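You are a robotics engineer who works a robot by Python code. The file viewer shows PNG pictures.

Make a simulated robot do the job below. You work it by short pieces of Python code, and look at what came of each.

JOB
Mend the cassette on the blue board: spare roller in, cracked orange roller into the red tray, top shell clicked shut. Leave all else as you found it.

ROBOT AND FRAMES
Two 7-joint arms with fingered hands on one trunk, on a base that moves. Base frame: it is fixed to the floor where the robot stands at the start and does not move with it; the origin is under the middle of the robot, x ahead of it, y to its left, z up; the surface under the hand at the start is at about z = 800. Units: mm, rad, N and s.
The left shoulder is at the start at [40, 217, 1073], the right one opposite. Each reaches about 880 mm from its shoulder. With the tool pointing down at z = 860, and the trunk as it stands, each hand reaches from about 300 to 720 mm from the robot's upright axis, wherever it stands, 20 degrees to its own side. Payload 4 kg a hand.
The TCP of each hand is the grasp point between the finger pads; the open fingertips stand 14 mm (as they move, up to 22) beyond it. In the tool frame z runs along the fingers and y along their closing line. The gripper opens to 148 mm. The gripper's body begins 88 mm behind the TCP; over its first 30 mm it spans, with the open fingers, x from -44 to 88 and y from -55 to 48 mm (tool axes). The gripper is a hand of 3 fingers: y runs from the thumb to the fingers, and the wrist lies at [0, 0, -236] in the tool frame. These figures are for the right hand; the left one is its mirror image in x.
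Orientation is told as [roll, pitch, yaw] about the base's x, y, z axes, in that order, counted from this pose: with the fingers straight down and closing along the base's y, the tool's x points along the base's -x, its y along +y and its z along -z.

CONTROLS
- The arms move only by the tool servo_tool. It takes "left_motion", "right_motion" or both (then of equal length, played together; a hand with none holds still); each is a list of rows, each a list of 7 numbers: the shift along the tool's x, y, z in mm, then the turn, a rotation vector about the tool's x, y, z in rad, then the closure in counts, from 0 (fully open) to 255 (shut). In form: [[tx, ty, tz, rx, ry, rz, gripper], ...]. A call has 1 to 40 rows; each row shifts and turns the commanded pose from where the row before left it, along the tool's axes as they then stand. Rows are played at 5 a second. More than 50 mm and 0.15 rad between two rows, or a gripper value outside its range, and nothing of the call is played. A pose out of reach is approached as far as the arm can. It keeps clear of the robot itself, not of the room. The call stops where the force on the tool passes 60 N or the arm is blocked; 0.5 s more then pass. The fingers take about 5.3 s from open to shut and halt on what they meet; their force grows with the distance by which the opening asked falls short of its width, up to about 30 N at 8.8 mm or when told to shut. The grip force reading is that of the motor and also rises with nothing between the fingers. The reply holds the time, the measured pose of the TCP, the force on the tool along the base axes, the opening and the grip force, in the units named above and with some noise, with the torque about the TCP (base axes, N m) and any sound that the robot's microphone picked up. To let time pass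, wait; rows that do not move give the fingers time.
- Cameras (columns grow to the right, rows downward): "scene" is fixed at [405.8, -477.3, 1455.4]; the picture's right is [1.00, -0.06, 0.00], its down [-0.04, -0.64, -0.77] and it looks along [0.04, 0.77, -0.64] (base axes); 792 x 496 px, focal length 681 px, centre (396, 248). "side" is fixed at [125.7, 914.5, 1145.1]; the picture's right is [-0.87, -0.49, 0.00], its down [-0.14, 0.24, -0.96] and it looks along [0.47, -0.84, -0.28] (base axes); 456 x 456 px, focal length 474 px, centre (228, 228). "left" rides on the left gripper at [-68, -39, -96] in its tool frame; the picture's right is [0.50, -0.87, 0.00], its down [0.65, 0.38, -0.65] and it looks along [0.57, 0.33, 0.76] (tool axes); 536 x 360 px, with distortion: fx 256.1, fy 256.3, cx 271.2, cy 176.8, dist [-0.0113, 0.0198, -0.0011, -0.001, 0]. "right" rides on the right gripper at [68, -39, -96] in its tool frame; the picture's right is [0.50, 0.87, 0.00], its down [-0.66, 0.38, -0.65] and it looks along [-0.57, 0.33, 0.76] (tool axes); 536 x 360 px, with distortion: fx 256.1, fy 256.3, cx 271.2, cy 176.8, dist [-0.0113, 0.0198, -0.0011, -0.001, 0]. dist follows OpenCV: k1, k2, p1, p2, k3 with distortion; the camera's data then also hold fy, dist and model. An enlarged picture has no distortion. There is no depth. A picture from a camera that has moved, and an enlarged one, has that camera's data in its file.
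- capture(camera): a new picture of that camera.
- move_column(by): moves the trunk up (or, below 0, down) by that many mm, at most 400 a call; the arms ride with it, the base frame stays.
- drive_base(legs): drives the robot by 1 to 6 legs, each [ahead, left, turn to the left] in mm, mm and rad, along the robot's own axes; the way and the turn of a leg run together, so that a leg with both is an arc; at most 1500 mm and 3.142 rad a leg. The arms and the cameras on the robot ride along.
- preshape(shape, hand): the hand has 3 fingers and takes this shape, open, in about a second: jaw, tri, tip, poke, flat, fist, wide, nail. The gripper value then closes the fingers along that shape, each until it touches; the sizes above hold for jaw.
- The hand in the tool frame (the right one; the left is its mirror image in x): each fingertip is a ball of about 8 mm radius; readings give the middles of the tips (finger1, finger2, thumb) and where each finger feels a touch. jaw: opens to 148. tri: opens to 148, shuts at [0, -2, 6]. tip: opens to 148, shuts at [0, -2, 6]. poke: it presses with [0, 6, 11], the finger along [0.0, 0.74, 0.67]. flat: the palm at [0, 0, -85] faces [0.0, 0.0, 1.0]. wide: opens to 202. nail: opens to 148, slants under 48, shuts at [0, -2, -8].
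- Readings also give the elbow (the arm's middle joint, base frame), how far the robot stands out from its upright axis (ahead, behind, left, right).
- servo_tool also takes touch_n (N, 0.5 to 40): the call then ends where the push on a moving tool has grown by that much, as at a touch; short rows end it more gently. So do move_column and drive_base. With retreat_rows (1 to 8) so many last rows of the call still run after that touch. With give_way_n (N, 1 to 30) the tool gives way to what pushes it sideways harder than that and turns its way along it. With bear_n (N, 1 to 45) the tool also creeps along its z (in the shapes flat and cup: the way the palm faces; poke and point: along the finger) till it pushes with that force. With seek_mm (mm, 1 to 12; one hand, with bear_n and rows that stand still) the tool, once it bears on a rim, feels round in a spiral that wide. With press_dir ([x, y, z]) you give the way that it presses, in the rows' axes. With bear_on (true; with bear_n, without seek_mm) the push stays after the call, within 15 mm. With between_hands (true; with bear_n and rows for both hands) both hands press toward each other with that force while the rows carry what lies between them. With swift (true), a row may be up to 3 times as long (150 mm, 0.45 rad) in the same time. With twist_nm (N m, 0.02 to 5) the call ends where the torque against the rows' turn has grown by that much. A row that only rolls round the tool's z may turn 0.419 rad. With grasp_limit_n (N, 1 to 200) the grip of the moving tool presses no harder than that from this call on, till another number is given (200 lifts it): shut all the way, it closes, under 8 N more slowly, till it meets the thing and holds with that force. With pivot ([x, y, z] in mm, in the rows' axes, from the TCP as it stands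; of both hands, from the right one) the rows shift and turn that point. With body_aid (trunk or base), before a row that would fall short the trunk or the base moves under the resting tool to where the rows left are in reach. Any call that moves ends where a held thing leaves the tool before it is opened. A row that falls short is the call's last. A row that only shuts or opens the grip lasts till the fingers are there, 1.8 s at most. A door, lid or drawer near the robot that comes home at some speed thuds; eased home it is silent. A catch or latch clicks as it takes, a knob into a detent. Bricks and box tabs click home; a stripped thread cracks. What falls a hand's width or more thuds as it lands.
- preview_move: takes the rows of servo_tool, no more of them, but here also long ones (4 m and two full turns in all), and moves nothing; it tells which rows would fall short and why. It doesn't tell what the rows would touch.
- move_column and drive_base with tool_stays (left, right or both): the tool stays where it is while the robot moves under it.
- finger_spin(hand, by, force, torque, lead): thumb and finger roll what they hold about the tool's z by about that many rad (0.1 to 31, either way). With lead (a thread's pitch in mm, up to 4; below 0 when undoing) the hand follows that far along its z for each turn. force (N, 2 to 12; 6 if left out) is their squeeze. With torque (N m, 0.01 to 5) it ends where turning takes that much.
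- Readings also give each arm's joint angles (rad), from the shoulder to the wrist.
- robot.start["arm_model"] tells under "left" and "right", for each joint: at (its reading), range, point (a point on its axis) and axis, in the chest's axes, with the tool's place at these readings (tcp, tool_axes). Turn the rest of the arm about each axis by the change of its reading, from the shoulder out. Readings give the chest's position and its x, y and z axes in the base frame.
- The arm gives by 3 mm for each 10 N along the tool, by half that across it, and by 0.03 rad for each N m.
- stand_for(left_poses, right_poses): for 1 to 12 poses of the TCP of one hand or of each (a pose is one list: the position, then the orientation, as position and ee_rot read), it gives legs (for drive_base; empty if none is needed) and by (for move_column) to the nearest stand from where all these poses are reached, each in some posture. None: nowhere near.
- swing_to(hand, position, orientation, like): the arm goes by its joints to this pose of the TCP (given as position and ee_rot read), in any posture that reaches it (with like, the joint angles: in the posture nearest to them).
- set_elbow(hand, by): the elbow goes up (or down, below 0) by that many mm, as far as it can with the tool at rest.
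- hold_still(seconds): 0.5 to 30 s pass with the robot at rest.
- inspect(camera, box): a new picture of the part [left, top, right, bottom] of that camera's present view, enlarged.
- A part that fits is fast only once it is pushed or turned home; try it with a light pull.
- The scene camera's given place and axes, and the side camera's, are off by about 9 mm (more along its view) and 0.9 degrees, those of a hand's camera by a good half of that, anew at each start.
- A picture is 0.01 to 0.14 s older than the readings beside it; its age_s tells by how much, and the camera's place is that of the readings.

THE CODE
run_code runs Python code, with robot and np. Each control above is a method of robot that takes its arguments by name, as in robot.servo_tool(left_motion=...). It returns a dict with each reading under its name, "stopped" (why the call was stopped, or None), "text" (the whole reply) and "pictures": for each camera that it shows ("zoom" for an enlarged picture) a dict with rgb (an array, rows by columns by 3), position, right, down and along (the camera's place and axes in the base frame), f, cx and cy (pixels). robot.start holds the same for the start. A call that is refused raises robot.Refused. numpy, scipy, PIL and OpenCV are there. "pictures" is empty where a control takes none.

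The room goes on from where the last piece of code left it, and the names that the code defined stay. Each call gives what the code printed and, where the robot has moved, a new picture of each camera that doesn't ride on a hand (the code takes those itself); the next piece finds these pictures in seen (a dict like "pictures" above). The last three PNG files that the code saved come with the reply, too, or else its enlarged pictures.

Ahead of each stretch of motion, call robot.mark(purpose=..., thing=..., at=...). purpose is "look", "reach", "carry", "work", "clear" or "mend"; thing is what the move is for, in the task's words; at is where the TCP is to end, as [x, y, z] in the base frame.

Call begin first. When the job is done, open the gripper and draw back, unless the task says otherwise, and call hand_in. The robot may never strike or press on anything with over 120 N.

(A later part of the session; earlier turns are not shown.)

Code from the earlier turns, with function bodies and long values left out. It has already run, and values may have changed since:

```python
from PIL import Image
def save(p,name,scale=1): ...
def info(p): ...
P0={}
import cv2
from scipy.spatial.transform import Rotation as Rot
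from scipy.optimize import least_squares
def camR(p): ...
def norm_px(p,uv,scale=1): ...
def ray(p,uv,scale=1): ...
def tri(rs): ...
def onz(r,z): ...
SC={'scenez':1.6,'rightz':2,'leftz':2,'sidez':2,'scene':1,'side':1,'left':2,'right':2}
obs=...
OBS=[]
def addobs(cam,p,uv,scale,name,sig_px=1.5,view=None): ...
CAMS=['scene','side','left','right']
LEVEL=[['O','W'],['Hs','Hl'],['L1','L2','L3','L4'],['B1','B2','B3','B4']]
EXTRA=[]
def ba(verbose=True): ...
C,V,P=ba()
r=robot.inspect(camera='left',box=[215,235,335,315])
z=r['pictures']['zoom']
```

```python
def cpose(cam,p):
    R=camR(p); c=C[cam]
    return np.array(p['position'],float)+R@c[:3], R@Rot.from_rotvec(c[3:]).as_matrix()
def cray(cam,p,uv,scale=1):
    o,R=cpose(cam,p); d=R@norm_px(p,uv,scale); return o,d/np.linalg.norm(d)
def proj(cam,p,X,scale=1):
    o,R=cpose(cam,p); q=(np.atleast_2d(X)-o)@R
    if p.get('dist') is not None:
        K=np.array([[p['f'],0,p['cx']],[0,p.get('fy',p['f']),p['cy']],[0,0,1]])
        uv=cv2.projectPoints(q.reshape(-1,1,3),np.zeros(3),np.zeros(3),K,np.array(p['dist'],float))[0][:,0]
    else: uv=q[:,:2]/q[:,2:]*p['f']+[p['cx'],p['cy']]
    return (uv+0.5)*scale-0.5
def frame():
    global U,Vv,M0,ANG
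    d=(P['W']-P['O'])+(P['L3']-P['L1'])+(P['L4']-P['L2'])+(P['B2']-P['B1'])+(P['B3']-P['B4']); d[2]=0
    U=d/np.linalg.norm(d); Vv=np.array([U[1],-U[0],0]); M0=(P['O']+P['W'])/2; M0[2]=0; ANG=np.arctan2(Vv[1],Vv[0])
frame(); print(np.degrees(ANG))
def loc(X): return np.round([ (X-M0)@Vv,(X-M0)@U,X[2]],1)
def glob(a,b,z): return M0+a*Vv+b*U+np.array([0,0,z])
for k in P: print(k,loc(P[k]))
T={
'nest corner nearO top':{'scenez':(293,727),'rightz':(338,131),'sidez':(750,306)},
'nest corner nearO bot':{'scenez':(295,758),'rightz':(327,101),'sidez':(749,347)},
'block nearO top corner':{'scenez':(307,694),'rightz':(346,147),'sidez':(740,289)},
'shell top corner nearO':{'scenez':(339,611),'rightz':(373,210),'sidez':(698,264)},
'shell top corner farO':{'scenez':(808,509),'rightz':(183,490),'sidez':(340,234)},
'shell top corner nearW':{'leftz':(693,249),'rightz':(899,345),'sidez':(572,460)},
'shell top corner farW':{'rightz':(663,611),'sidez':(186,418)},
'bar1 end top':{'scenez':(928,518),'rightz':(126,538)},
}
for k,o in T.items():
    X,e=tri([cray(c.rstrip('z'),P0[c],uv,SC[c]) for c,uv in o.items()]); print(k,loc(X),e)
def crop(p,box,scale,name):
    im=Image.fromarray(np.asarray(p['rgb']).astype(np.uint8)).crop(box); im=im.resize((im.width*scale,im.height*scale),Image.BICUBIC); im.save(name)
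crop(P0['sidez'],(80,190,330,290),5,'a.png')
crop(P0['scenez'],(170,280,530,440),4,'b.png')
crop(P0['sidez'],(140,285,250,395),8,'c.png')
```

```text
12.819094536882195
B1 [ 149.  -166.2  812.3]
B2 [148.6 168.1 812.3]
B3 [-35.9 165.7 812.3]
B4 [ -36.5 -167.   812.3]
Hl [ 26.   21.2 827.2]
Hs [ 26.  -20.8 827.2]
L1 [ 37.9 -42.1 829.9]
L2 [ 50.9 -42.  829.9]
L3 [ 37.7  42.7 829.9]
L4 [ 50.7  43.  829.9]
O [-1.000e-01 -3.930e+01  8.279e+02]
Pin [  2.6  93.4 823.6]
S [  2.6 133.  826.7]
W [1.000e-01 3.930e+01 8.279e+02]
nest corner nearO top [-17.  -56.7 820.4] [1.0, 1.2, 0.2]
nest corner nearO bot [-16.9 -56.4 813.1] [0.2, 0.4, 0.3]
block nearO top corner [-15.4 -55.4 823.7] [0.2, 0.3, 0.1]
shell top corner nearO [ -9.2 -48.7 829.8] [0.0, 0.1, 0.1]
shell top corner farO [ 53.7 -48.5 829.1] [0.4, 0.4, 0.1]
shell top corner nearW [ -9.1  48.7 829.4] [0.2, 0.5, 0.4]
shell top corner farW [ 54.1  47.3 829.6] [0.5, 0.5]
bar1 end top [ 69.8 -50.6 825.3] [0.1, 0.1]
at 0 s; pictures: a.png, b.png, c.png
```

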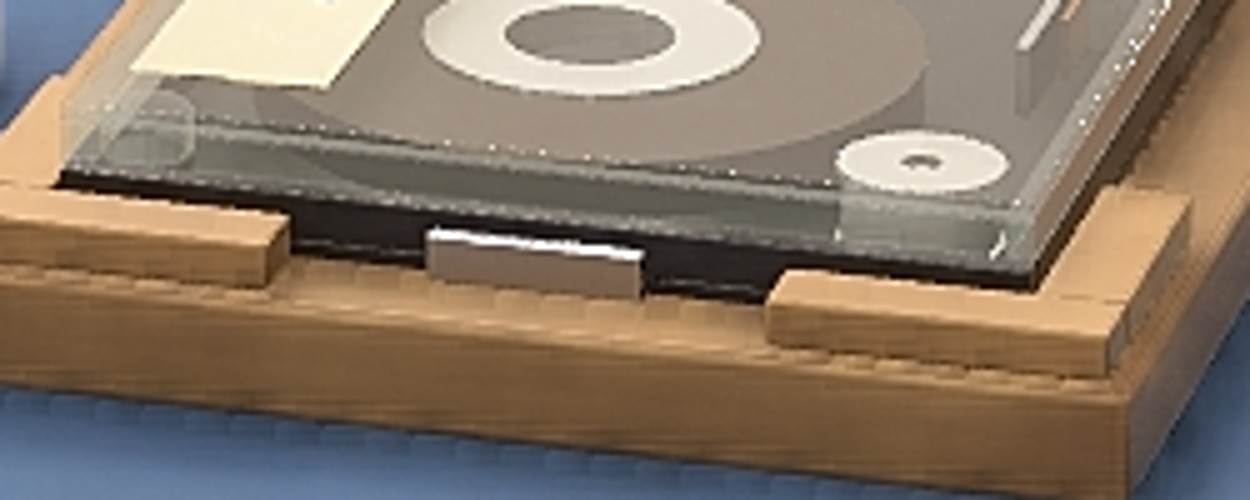

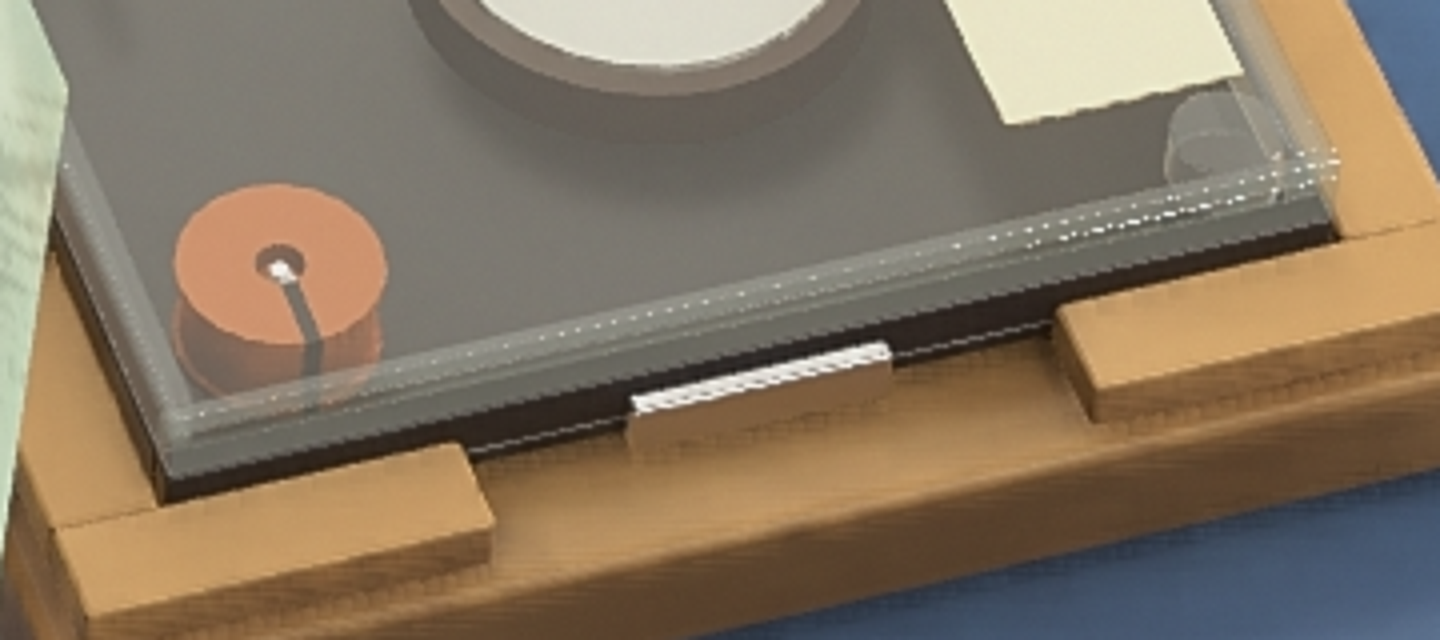

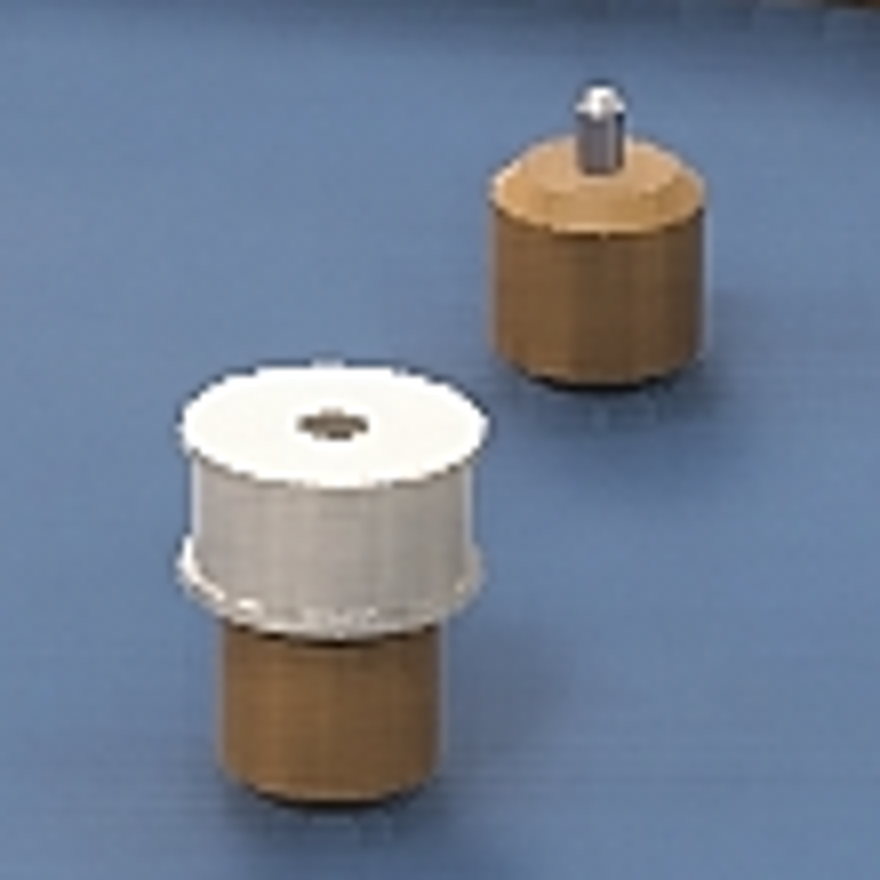

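```python
rs=[robot.capture(camera='side') for i in range(8)]
print(rs[0].keys()); print(rs[0]['text'])
for r in rs: print(r.get('right_position'),r.get('right_ee_rot'),r.get('right_fingertips'),r.get('right_contact_force'))
r=robot.inspect(camera='scene',box=[400,280,600,445]); z=r['pictures']['zoom']; P0['scenez2']=z; save(z,'a.png',1.6)
```

```text
dict_keys(['stopped', 'text', 'taken', 'pictures'])
taken
None None None None
None None None None
None None None None
None None None None
None None None None
None None None None
None None None None
None None None None
at 0 s; pictures: a.png
```

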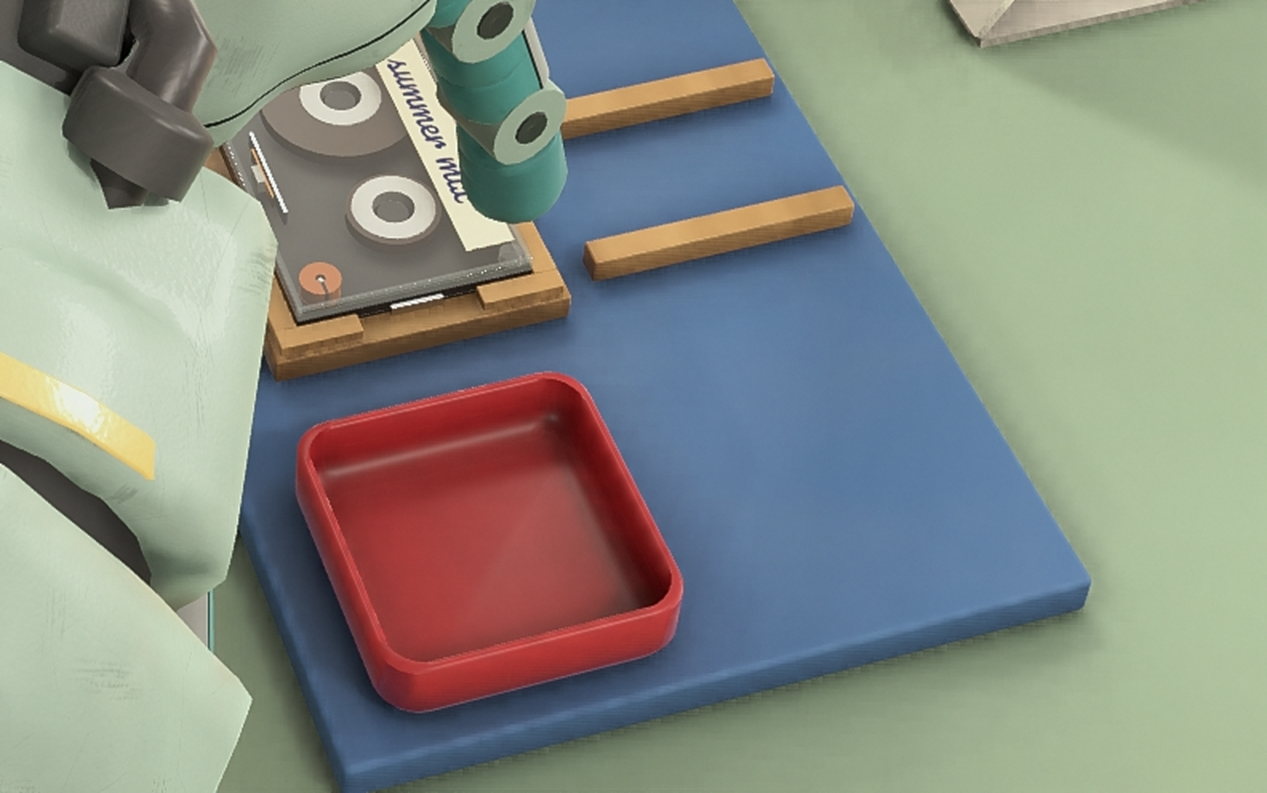

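```python
R0=np.diag([-1.,1,-1])
def Rof(rpy): return Rot.from_euler('xyz',rpy).as_matrix()@R0
S=robot.start
def pose(h,s=None):
    s=s or S; return np.array(s[h+'_position'],float),Rof(s[h+'_ee_rot'])
def tips(h,s=None):
    s=s or S; p,R=pose(h,s); return p+np.array(s[h+'_fingertips'])@R.T
KNOWN={}
def known(n,X,sd=0.6): KNOWN[n]=(np.array(X),sd)
EXTRA.append(lambda C,P: np.concatenate([(P[n]-X)/sd for n,(X,sd) in KNOWN.items() if n in P]))
tl=tips('left');tr=tips('right')
for n,X,uv,pic in [('l1',tl[0],(119,651),'side_lh'),('l2',tl[1],(766,702),'side_lh'),('r1',tr[0],(813,757),'side_rh'),('r2',tr[1],(82,720),'side_rh'),('r3',tr[2],(619,683),'side_rh')]:
    known('t0'+n,X); addobs('side',P0[pic],uv,2,'t0'+n,3)
addobs('scene',P0['scenez'],(767,342),1.6,'t0r2',8)
C,V,P=ba(); frame(); print(np.degrees(ANG),M0)
for k,o in T.items():
    X,e=tri([cray(c.rstrip('z'),P0[c],uv,SC[c]) for c,uv in o.items()]); print(k,loc(X),e)
zb=P['B1'][2]
for n,uv,z in [('bar1 bottom',(595,280),zb),('bar1 far bottom',(853,221),zb),('bar2 far bottom',(773,94),zb),('bar2 far top back',(764,59),zb+10),('bar2 far top front',(773,72),zb+10),('tray top a',(430,397),zb+20),('tray top b',(540,645),zb+20),('tray top c',(335,545),zb+20),('tray top d',(632,478),zb+20),('tray bot',(540,683),zb)]:
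    print(n,loc(onz(cray('scene',P0['scenez2'],uv,1.6),z)))
print('sheet top right',tri([cray('scene',P0['scene'],(726,104)),cray('side',P0['side'],(88,134))]))
print('sheet bottom right',tri([cray('scene',P0['scene'],(572,285)),cray('side',P0['side'],(160,263))]))
def smooth(t): return t*t*(3-2*t)
def rows_from(p,R,poses,grips):
    rows=[]
    for (q,Q),g in zip(poses,grips):
        rows.append(list(map(float,np.r_[R.T@(q-p),Rot.from_matrix(R.T@Q).as_rotvec(),g]))); p,R=q,Q
    return rows
from scipy.special import comb
def path(h,ctrl,rpy,g0,g1,n,start=None,ease=True):
    p,R=start or pose(h); Q=Rof(rpy) if rpy is not None else R
    cp=np.array([p]+[np.array(c,float) for c in ctrl]); m=len(cp)-1
    tt=np.linspace(0,1,400); B=np.array([comb(m,i)*tt**i*(1-tt)**(m-i) for i in range(m+1)]).T@cp
    L=np.r_[0,np.cumsum(np.linalg.norm(np.diff(B,axis=0),axis=1))]+tt*1e-6
    rv=Rot.from_matrix(R.T@Q).as_rotvec(); ps=[];gs=[]
    for i in range(1,n+1):
        s=smooth(i/n) if ease else i/n
        q=np.array([np.interp(s*L[-1],L,B[:,k]) for k in range(3)])
        ps.append((q,R@Rot.from_rotvec(rv*s).as_matrix())); gs.append(g0+(g1-g0)*i/n)
    return rows_from(p,R,ps,gs)
def show(s,h):
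    print(h,'stopped',s['stopped'],'t',s['clock'],'pos',s[h+'_position'],'loc',loc(np.array(s[h+'_position'])),'rot',s[h+'_ee_rot'],'F',s[h+'_contact_force'],'T',s[h+'_ft_torque'],'open',s[h+'_opening'],'gf',s[h+'_gripper_force'],'tips',s[h+'_fingertips'])
    for k in s:
        if k not in robot.start: print('   ',k,':',s[k])
tgt=glob(22.3,-10.7,880)
rows=path('right',[tgt+[0,0,80],tgt],[0,0,ANG],0,110,14)
print(robot.preview_move(right_motion=rows+[[0,0,45,0,0,0,110]])['text'])
```

```text
scene [6.4 6.2 1.2] [-0.77  0.29 -0.27] sd [2.9 3.2 5.1]
side [ 2.5 -0.9 -4.4] [-0.07  0.37  0.08] sd [2.2 2.  3.4]
left [-0.1 -0.2 -4. ] [ 0.1  -0.1   0.23] sd [1.8 2.  2.9]
right [ -2.1  -0.8 -10. ] [-0.07  0.    0.36] sd [2.  1.7 2.6]
B1 [670.  -17.7 814.1] [1.5 2.  1.3]
B2 [596.  310.1 814.1] [1.8 2.6 1.4]
B3 [416.  267.3 814.1] [1.7 2.  1.4]
B4 [488.4 -59.3 814.1] [1.3 1.9 1.4]
Hl [508.3 139.3 828.6] [1.  1.5 1. ]
Hs [517.6  98.  828.6] [1.  1.5 1. ]
L1 [533.8  79.7 831.4] [1.  1.5 1. ]
L2 [546.5  82.6 831.3] [1.  1.5 1. ]
L3 [515.  162.9 831.4] [1.  1.5 1. ]
L4 [527.7 166.1 831.4] [1.  1.5 1. ]
O [496.1  74.2 829.2] [0.9 1.5 1. ]
Pin [469.5 205.1 824.8] [1.  1.6 1. ]
S [460.8 244.  827.9] [1.1 1.6 1.1]
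W [478.9 151.4 829.2] [1.  1.6 1. ]
t0l1 [ 587.3  304.3 1044.3] [0.6 0.6 0.5]
t0l2 [ 446.1  303.4 1044.3] [0.5 0.6 0.5]
t0r1 [ 362.3  -88.8 1037.6] [0.5 0.6 0.5]
t0r2 [ 504.   -89.6 1037.2] [0.5 0.6 0.5]
t0r3 [ 432.3 -212.  1037.7] [0.5 0.6 0.5]
rms 0.3016033019465177 []
12.611502395628861 [487.48909455 112.7897927    0.        ]
nest corner nearO top [-17.  -57.1 821.7] [0.9, 1.2, 0.3]
nest corner nearO bot [-17.  -56.7 814.3] [0.2, 0.4, 0.4]
block nearO top corner [-15.5 -55.7 825. ] [0.2, 0.3, 0.2]
shell top corner nearO [ -9.3 -49.1 831.1] [0.1, 0.1, 0.2]
shell top corner farO [ 53.9 -48.8 830.6] [0.4, 0.3, 0.1]
shell top corner nearW [ -9.2  49.  830.6] [0.2, 0.5, 0.4]
shell top corner farW [ 54.4  47.5 831. ] [0.5, 0.5]
bar1 end top [ 69.8 -51.1 827. ] [0.1, 0.1]
bar1 bottom [ 73.2 -46.8 814.1]
bar1 far bottom [146.7 -45.8 814.1]
bar2 far bottom [146.1   3.6 814.1]
bar2 far top back [143.9   7.8 824.1]
bar2 far top front [144.2   2.5 824.1]
tray top a [ 11.7 -87.4 834.1]
tray top b [  11.  -161.9  834.1]
tray top c [ -24.6 -123.   834.1]
tray top d [  49.3 -123.5  834.1]
tray bot [  14.2 -158.6  814.1]
sheet top right (array([ 838.58186169,  205.33108949, 1065.34451557]), [0.3, 0.3])
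sheet bottom right (array([694.2781711 , 177.64661947, 807.3868336 ]), [2.1, 2.1])
every row is in reach
right fingertips at the last pose, as now bent (base frame): [[432.0, 131.0, 830.0], [570.0, 162.0, 830.0], [528.0, 26.0, 830.0]]
at 0 s; pictures: scene, side
```

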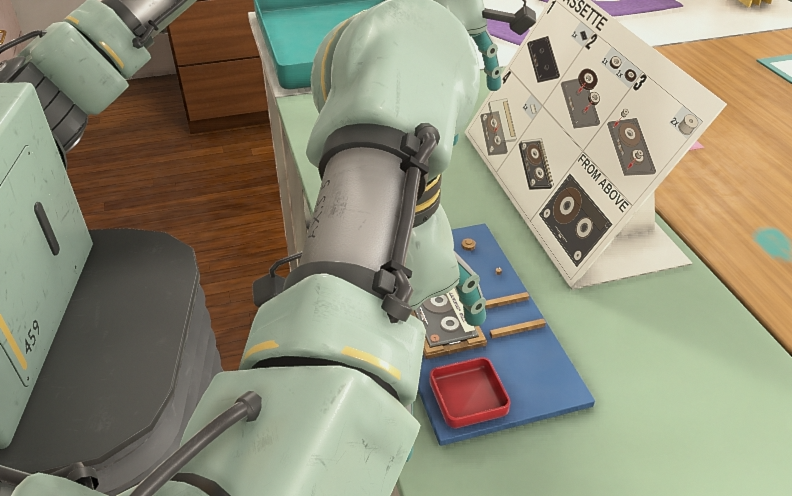

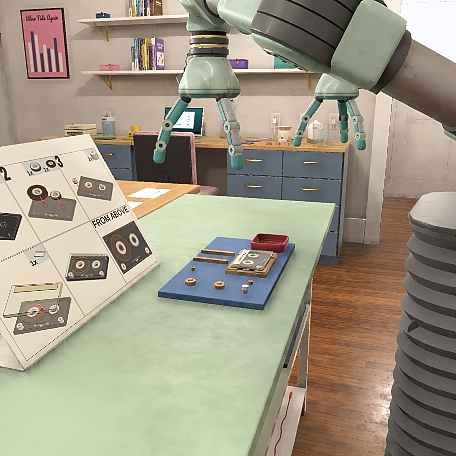

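```python
tgt=glob(22.4,-11,862)
robot.mark(purpose='reach',thing='top shell',at=glob(22.4,-11,836).tolist())
S=robot.preshape(shape='nail',hand='left'); show(S,'left')
n=20
rows=path('right',[tgt+[0,0,70],tgt],[0,0,ANG],0,100,n)
lrows=[[0,0,0,0,0,0,min(215,215*(i+1)/18)] for i in range(n)]
S=robot.servo_tool(right_motion=rows,left_motion=lrows); print(S['text']); print(S['pictures'].keys(), tgt)
P1=dict(S['pictures']); S1=S
for c in ['left','right']:
    P1[c]=robot.capture(camera=c)['pictures'][c]; save(P1[c],c+'.png',2)
```

```text
left stopped None t 0.9 pos [517.2, 263.0, 1050.0] loc [  61.8  140.1 1050. ] rot [0.001, 0.001, 0.001] F [-0.8, -0.5, 0.9] T [-0.03, 0.0, 0.0] open 147.9 gf 0.1 tips [[-70.4, 40.7, 6.0], [70.9, 40.0, 6.2], [-0.3, -81.8, 6.2]]
clock: 6.3
left_position: [516.7, 263.1, 1051.2]
left_ee_rot: [-0.001, 0.001, 0.001]
left_contact_force: [-0.4, -0.2, -0.6]
left_ft_torque: [0.03, 0.06, 0.0]
left_opening: 22.9
left_gripper_force: 0.1
left_shape: nail
left_fingertips: [[-16.8, 10.1, -7.8], [17.1, 10.0, -8.1], [-0.4, -19.9, -7.7]]
left_joint angles: [2.126, 0.698, -1.778, 1.471, -1.948, 2.204, -1.583]
left_elbow: [295.3, 430.6, 1224.0]
right_position: [510.1, 107.0, 863.1]
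right_ee_rot: [-0.002, -0.002, 0.224]
right_contact_force: [0.6, 0.3, -0.3]
right_ft_torque: [0.0, -0.02, 0.0]
right_opening: 89.5
right_gripper_force: 0.0
right_shape: jaw
right_fingertips: [[45.4, 25.9, 5.6], [-46.2, 26.4, 6.1], [0.6, -53.5, 6.6]]
right_joint angles: [1.618, -0.089, -1.543, 1.208, -2.183, 1.963, 2.004]
right_elbow: [398.7, -154.8, 1091.7]
left joints allow a turn about the tool's z of: [1.396, -4.887]
right joints allow a turn about the tool's z of: [1.222, -5.061]
trunk travel left (down, up): [-242.0, 263.0]
robot x, y, heading: [-0.1, -4.7, 0.0]
stands out: [611.0, 276.0, 505.0, 276.0]
chest position: [6.2, 1.3, 1072.7]
chest axes: [[1.0, 0.0, -0.0049], [0.0, 1.0, -0.0016], [0.0049, 0.0016, 1.0]]
dict_keys([]) [511.75037933 106.94598738 862.        ]
at 6 s; pictures: scene, side, left.png, right.png
```

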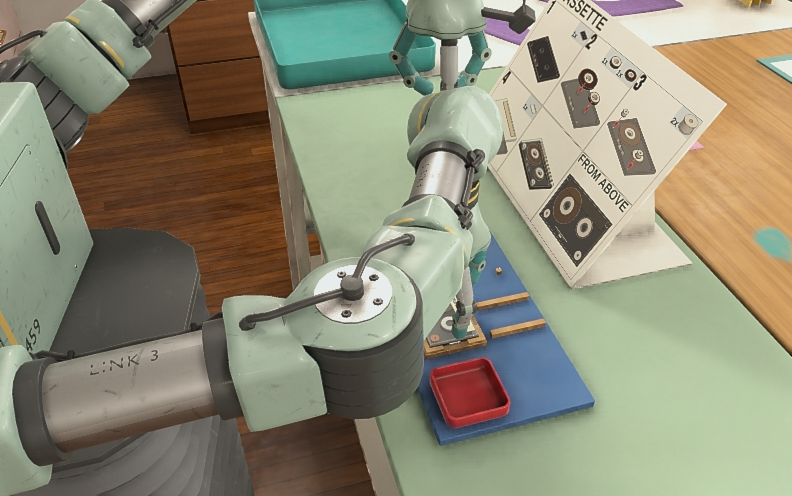

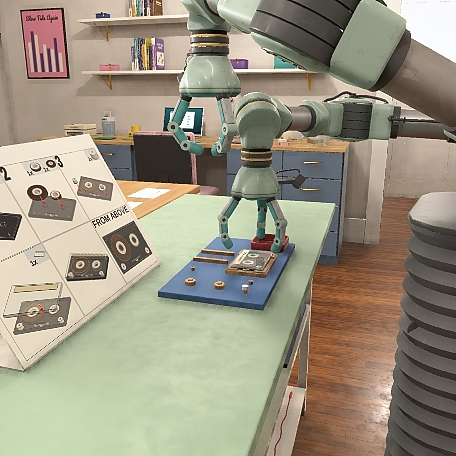

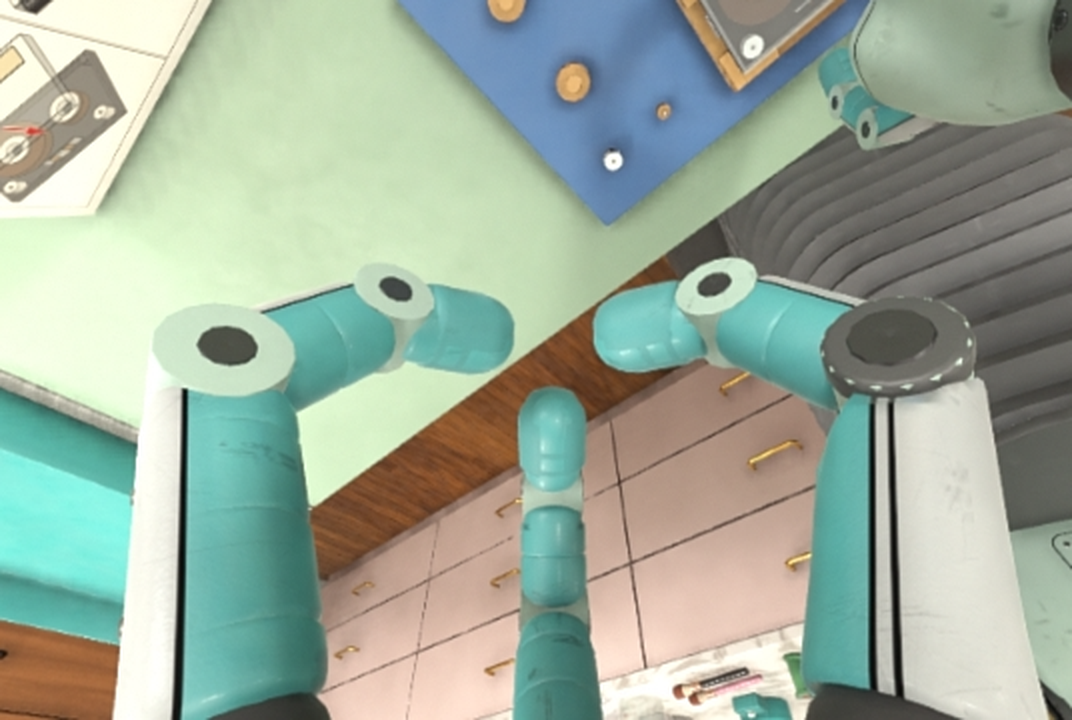

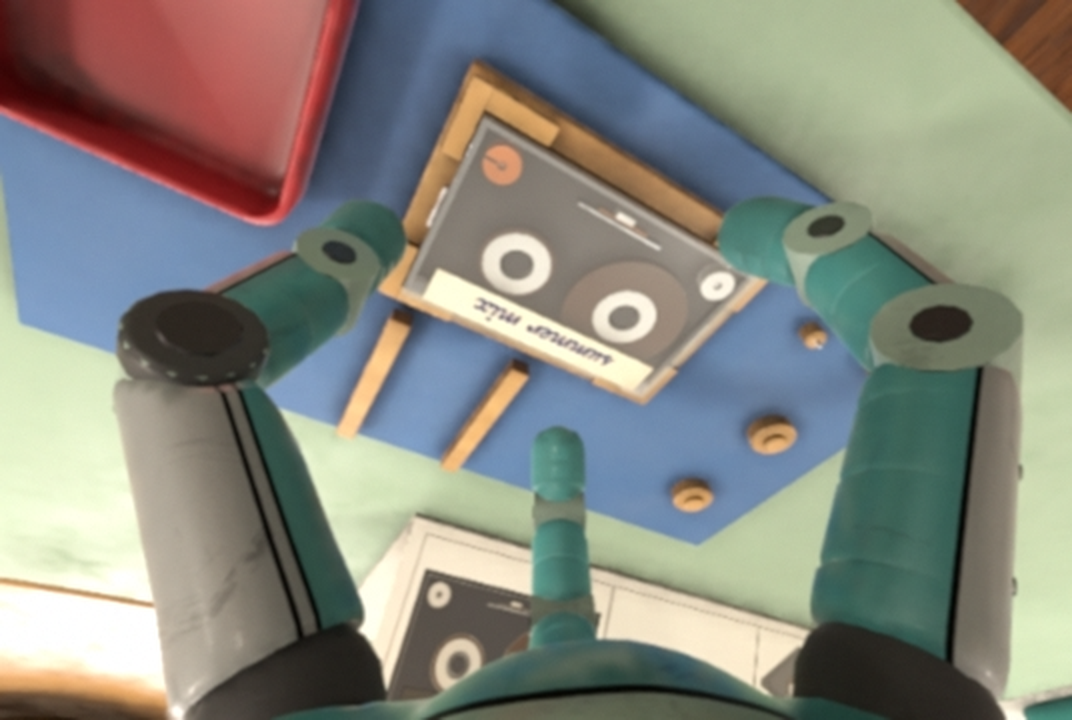

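```python
def zoom(cam,box,name=None,scale=2):
    z=robot.inspect(camera=cam,box=[int(b) for b in box])['pictures']['zoom']
    if name: save(z,name,scale)
    return z
P1['rz']=zoom('right',[190,55,420,210],'a.png')
P1['sidez']=zoom('side',[212,205,288,281],'b.png')
P1['scenez']=zoom('scene',[395,280,527,363],'c.png',1.6)
print(info(P1['rz']),info(P1['right']))
```

```text
{'position': [452.8, 52.5, 960.0], 'right': [-0.6785, 0.7345, -0.0028], 'down': [0.5538, 0.5141, 0.655], 'along': [0.4826, 0.4429, -0.7556], 'f': 590.1, 'cx': 189.5, 'cy': 280.4, 'age_s': 0.031} {'position': [452.8, 52.5, 960.0], 'right': [-0.6785, 0.7345, -0.0028], 'down': [0.5538, 0.5141, 0.655], 'along': [0.4826, 0.4429, -0.7556], 'f': 256.1, 'cx': 271.2, 'cy': 176.8, 'fy': 256.3, 'dist': [-0.0113, 0.0198, -0.0011, -0.001, 0.0], 'model': 'radial', 'age_s': 0.031}
at 6 s; pictures: a.png, b.png, c.png
```

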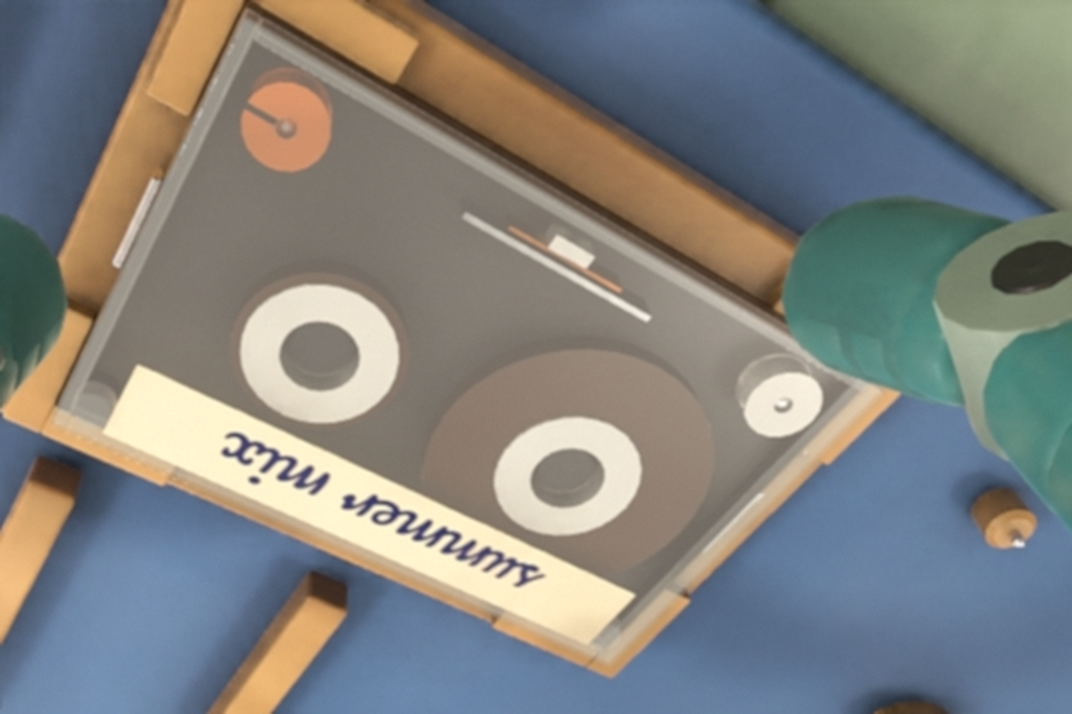

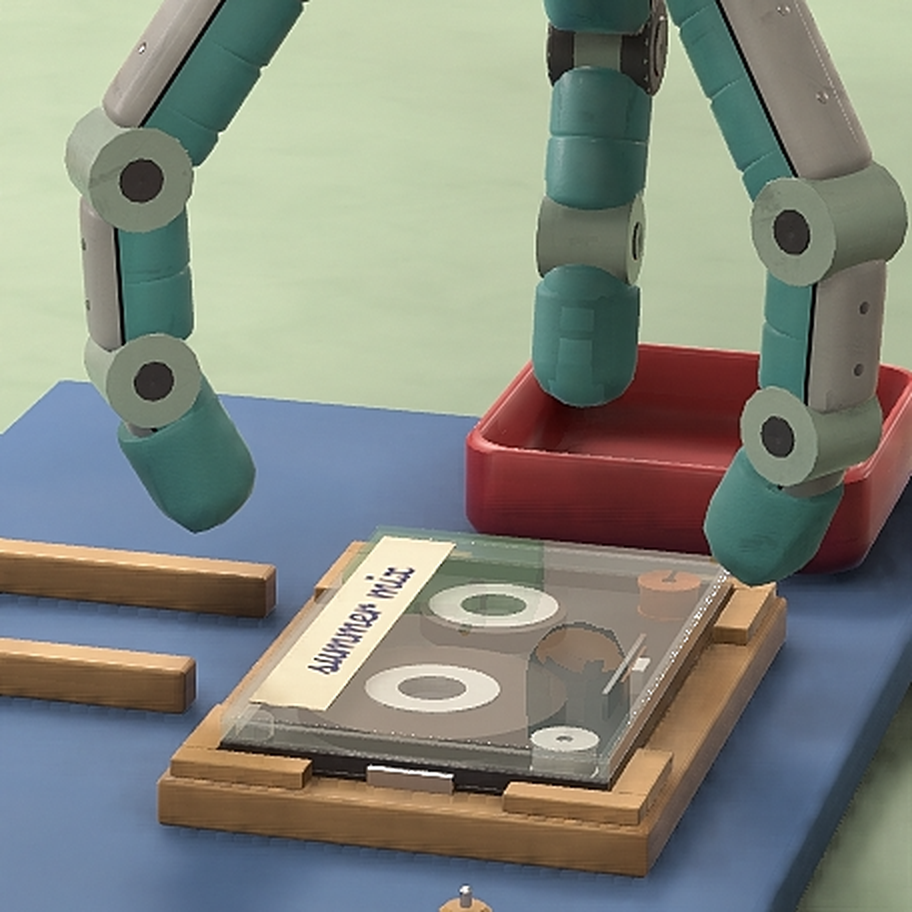

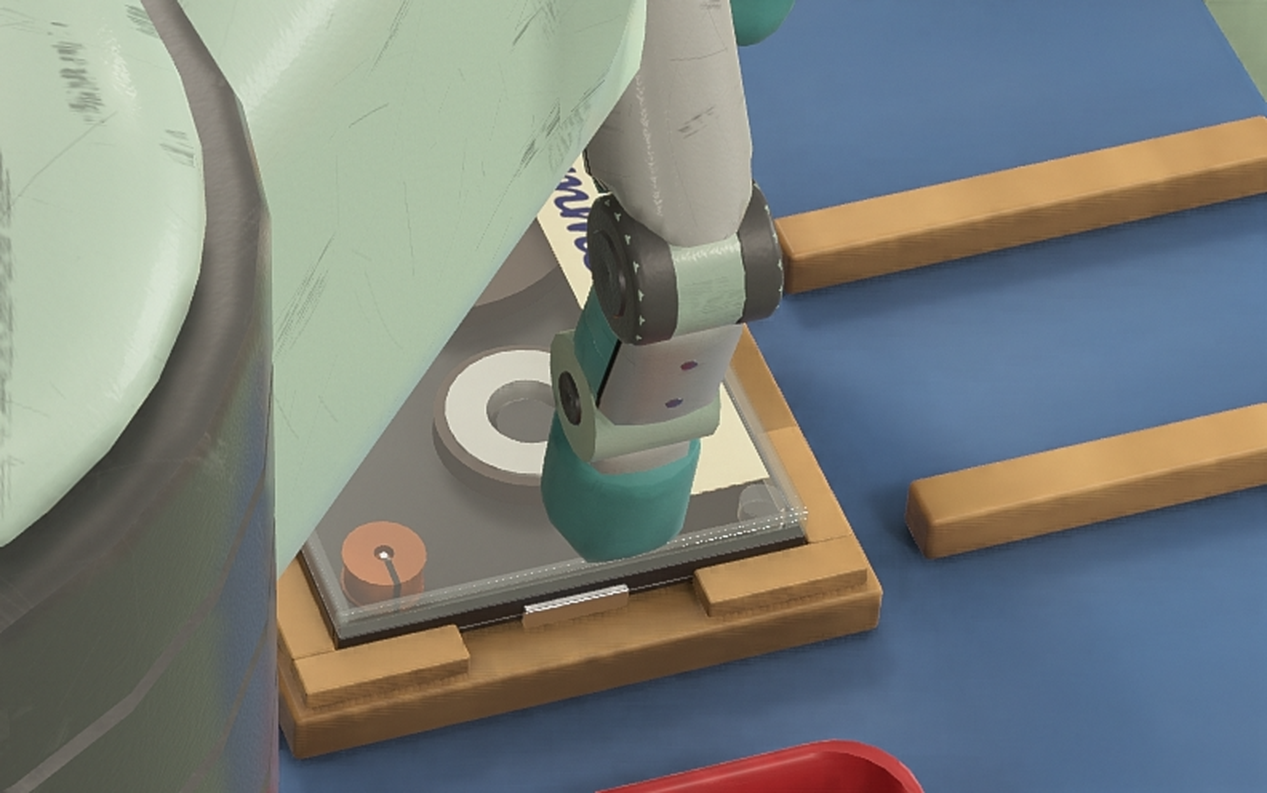

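```python
P1['side_lh']=zoom('side',[163,95,239,171],'a.png')
P1['scene_lh']=zoom('scene',[380,20,512,103],'b.png',1.6)
P1['lz']=zoom('left',[170,115,385,260],'c.png')
```

```text
at 6 s; pictures: a.png, b.png, c.png
```

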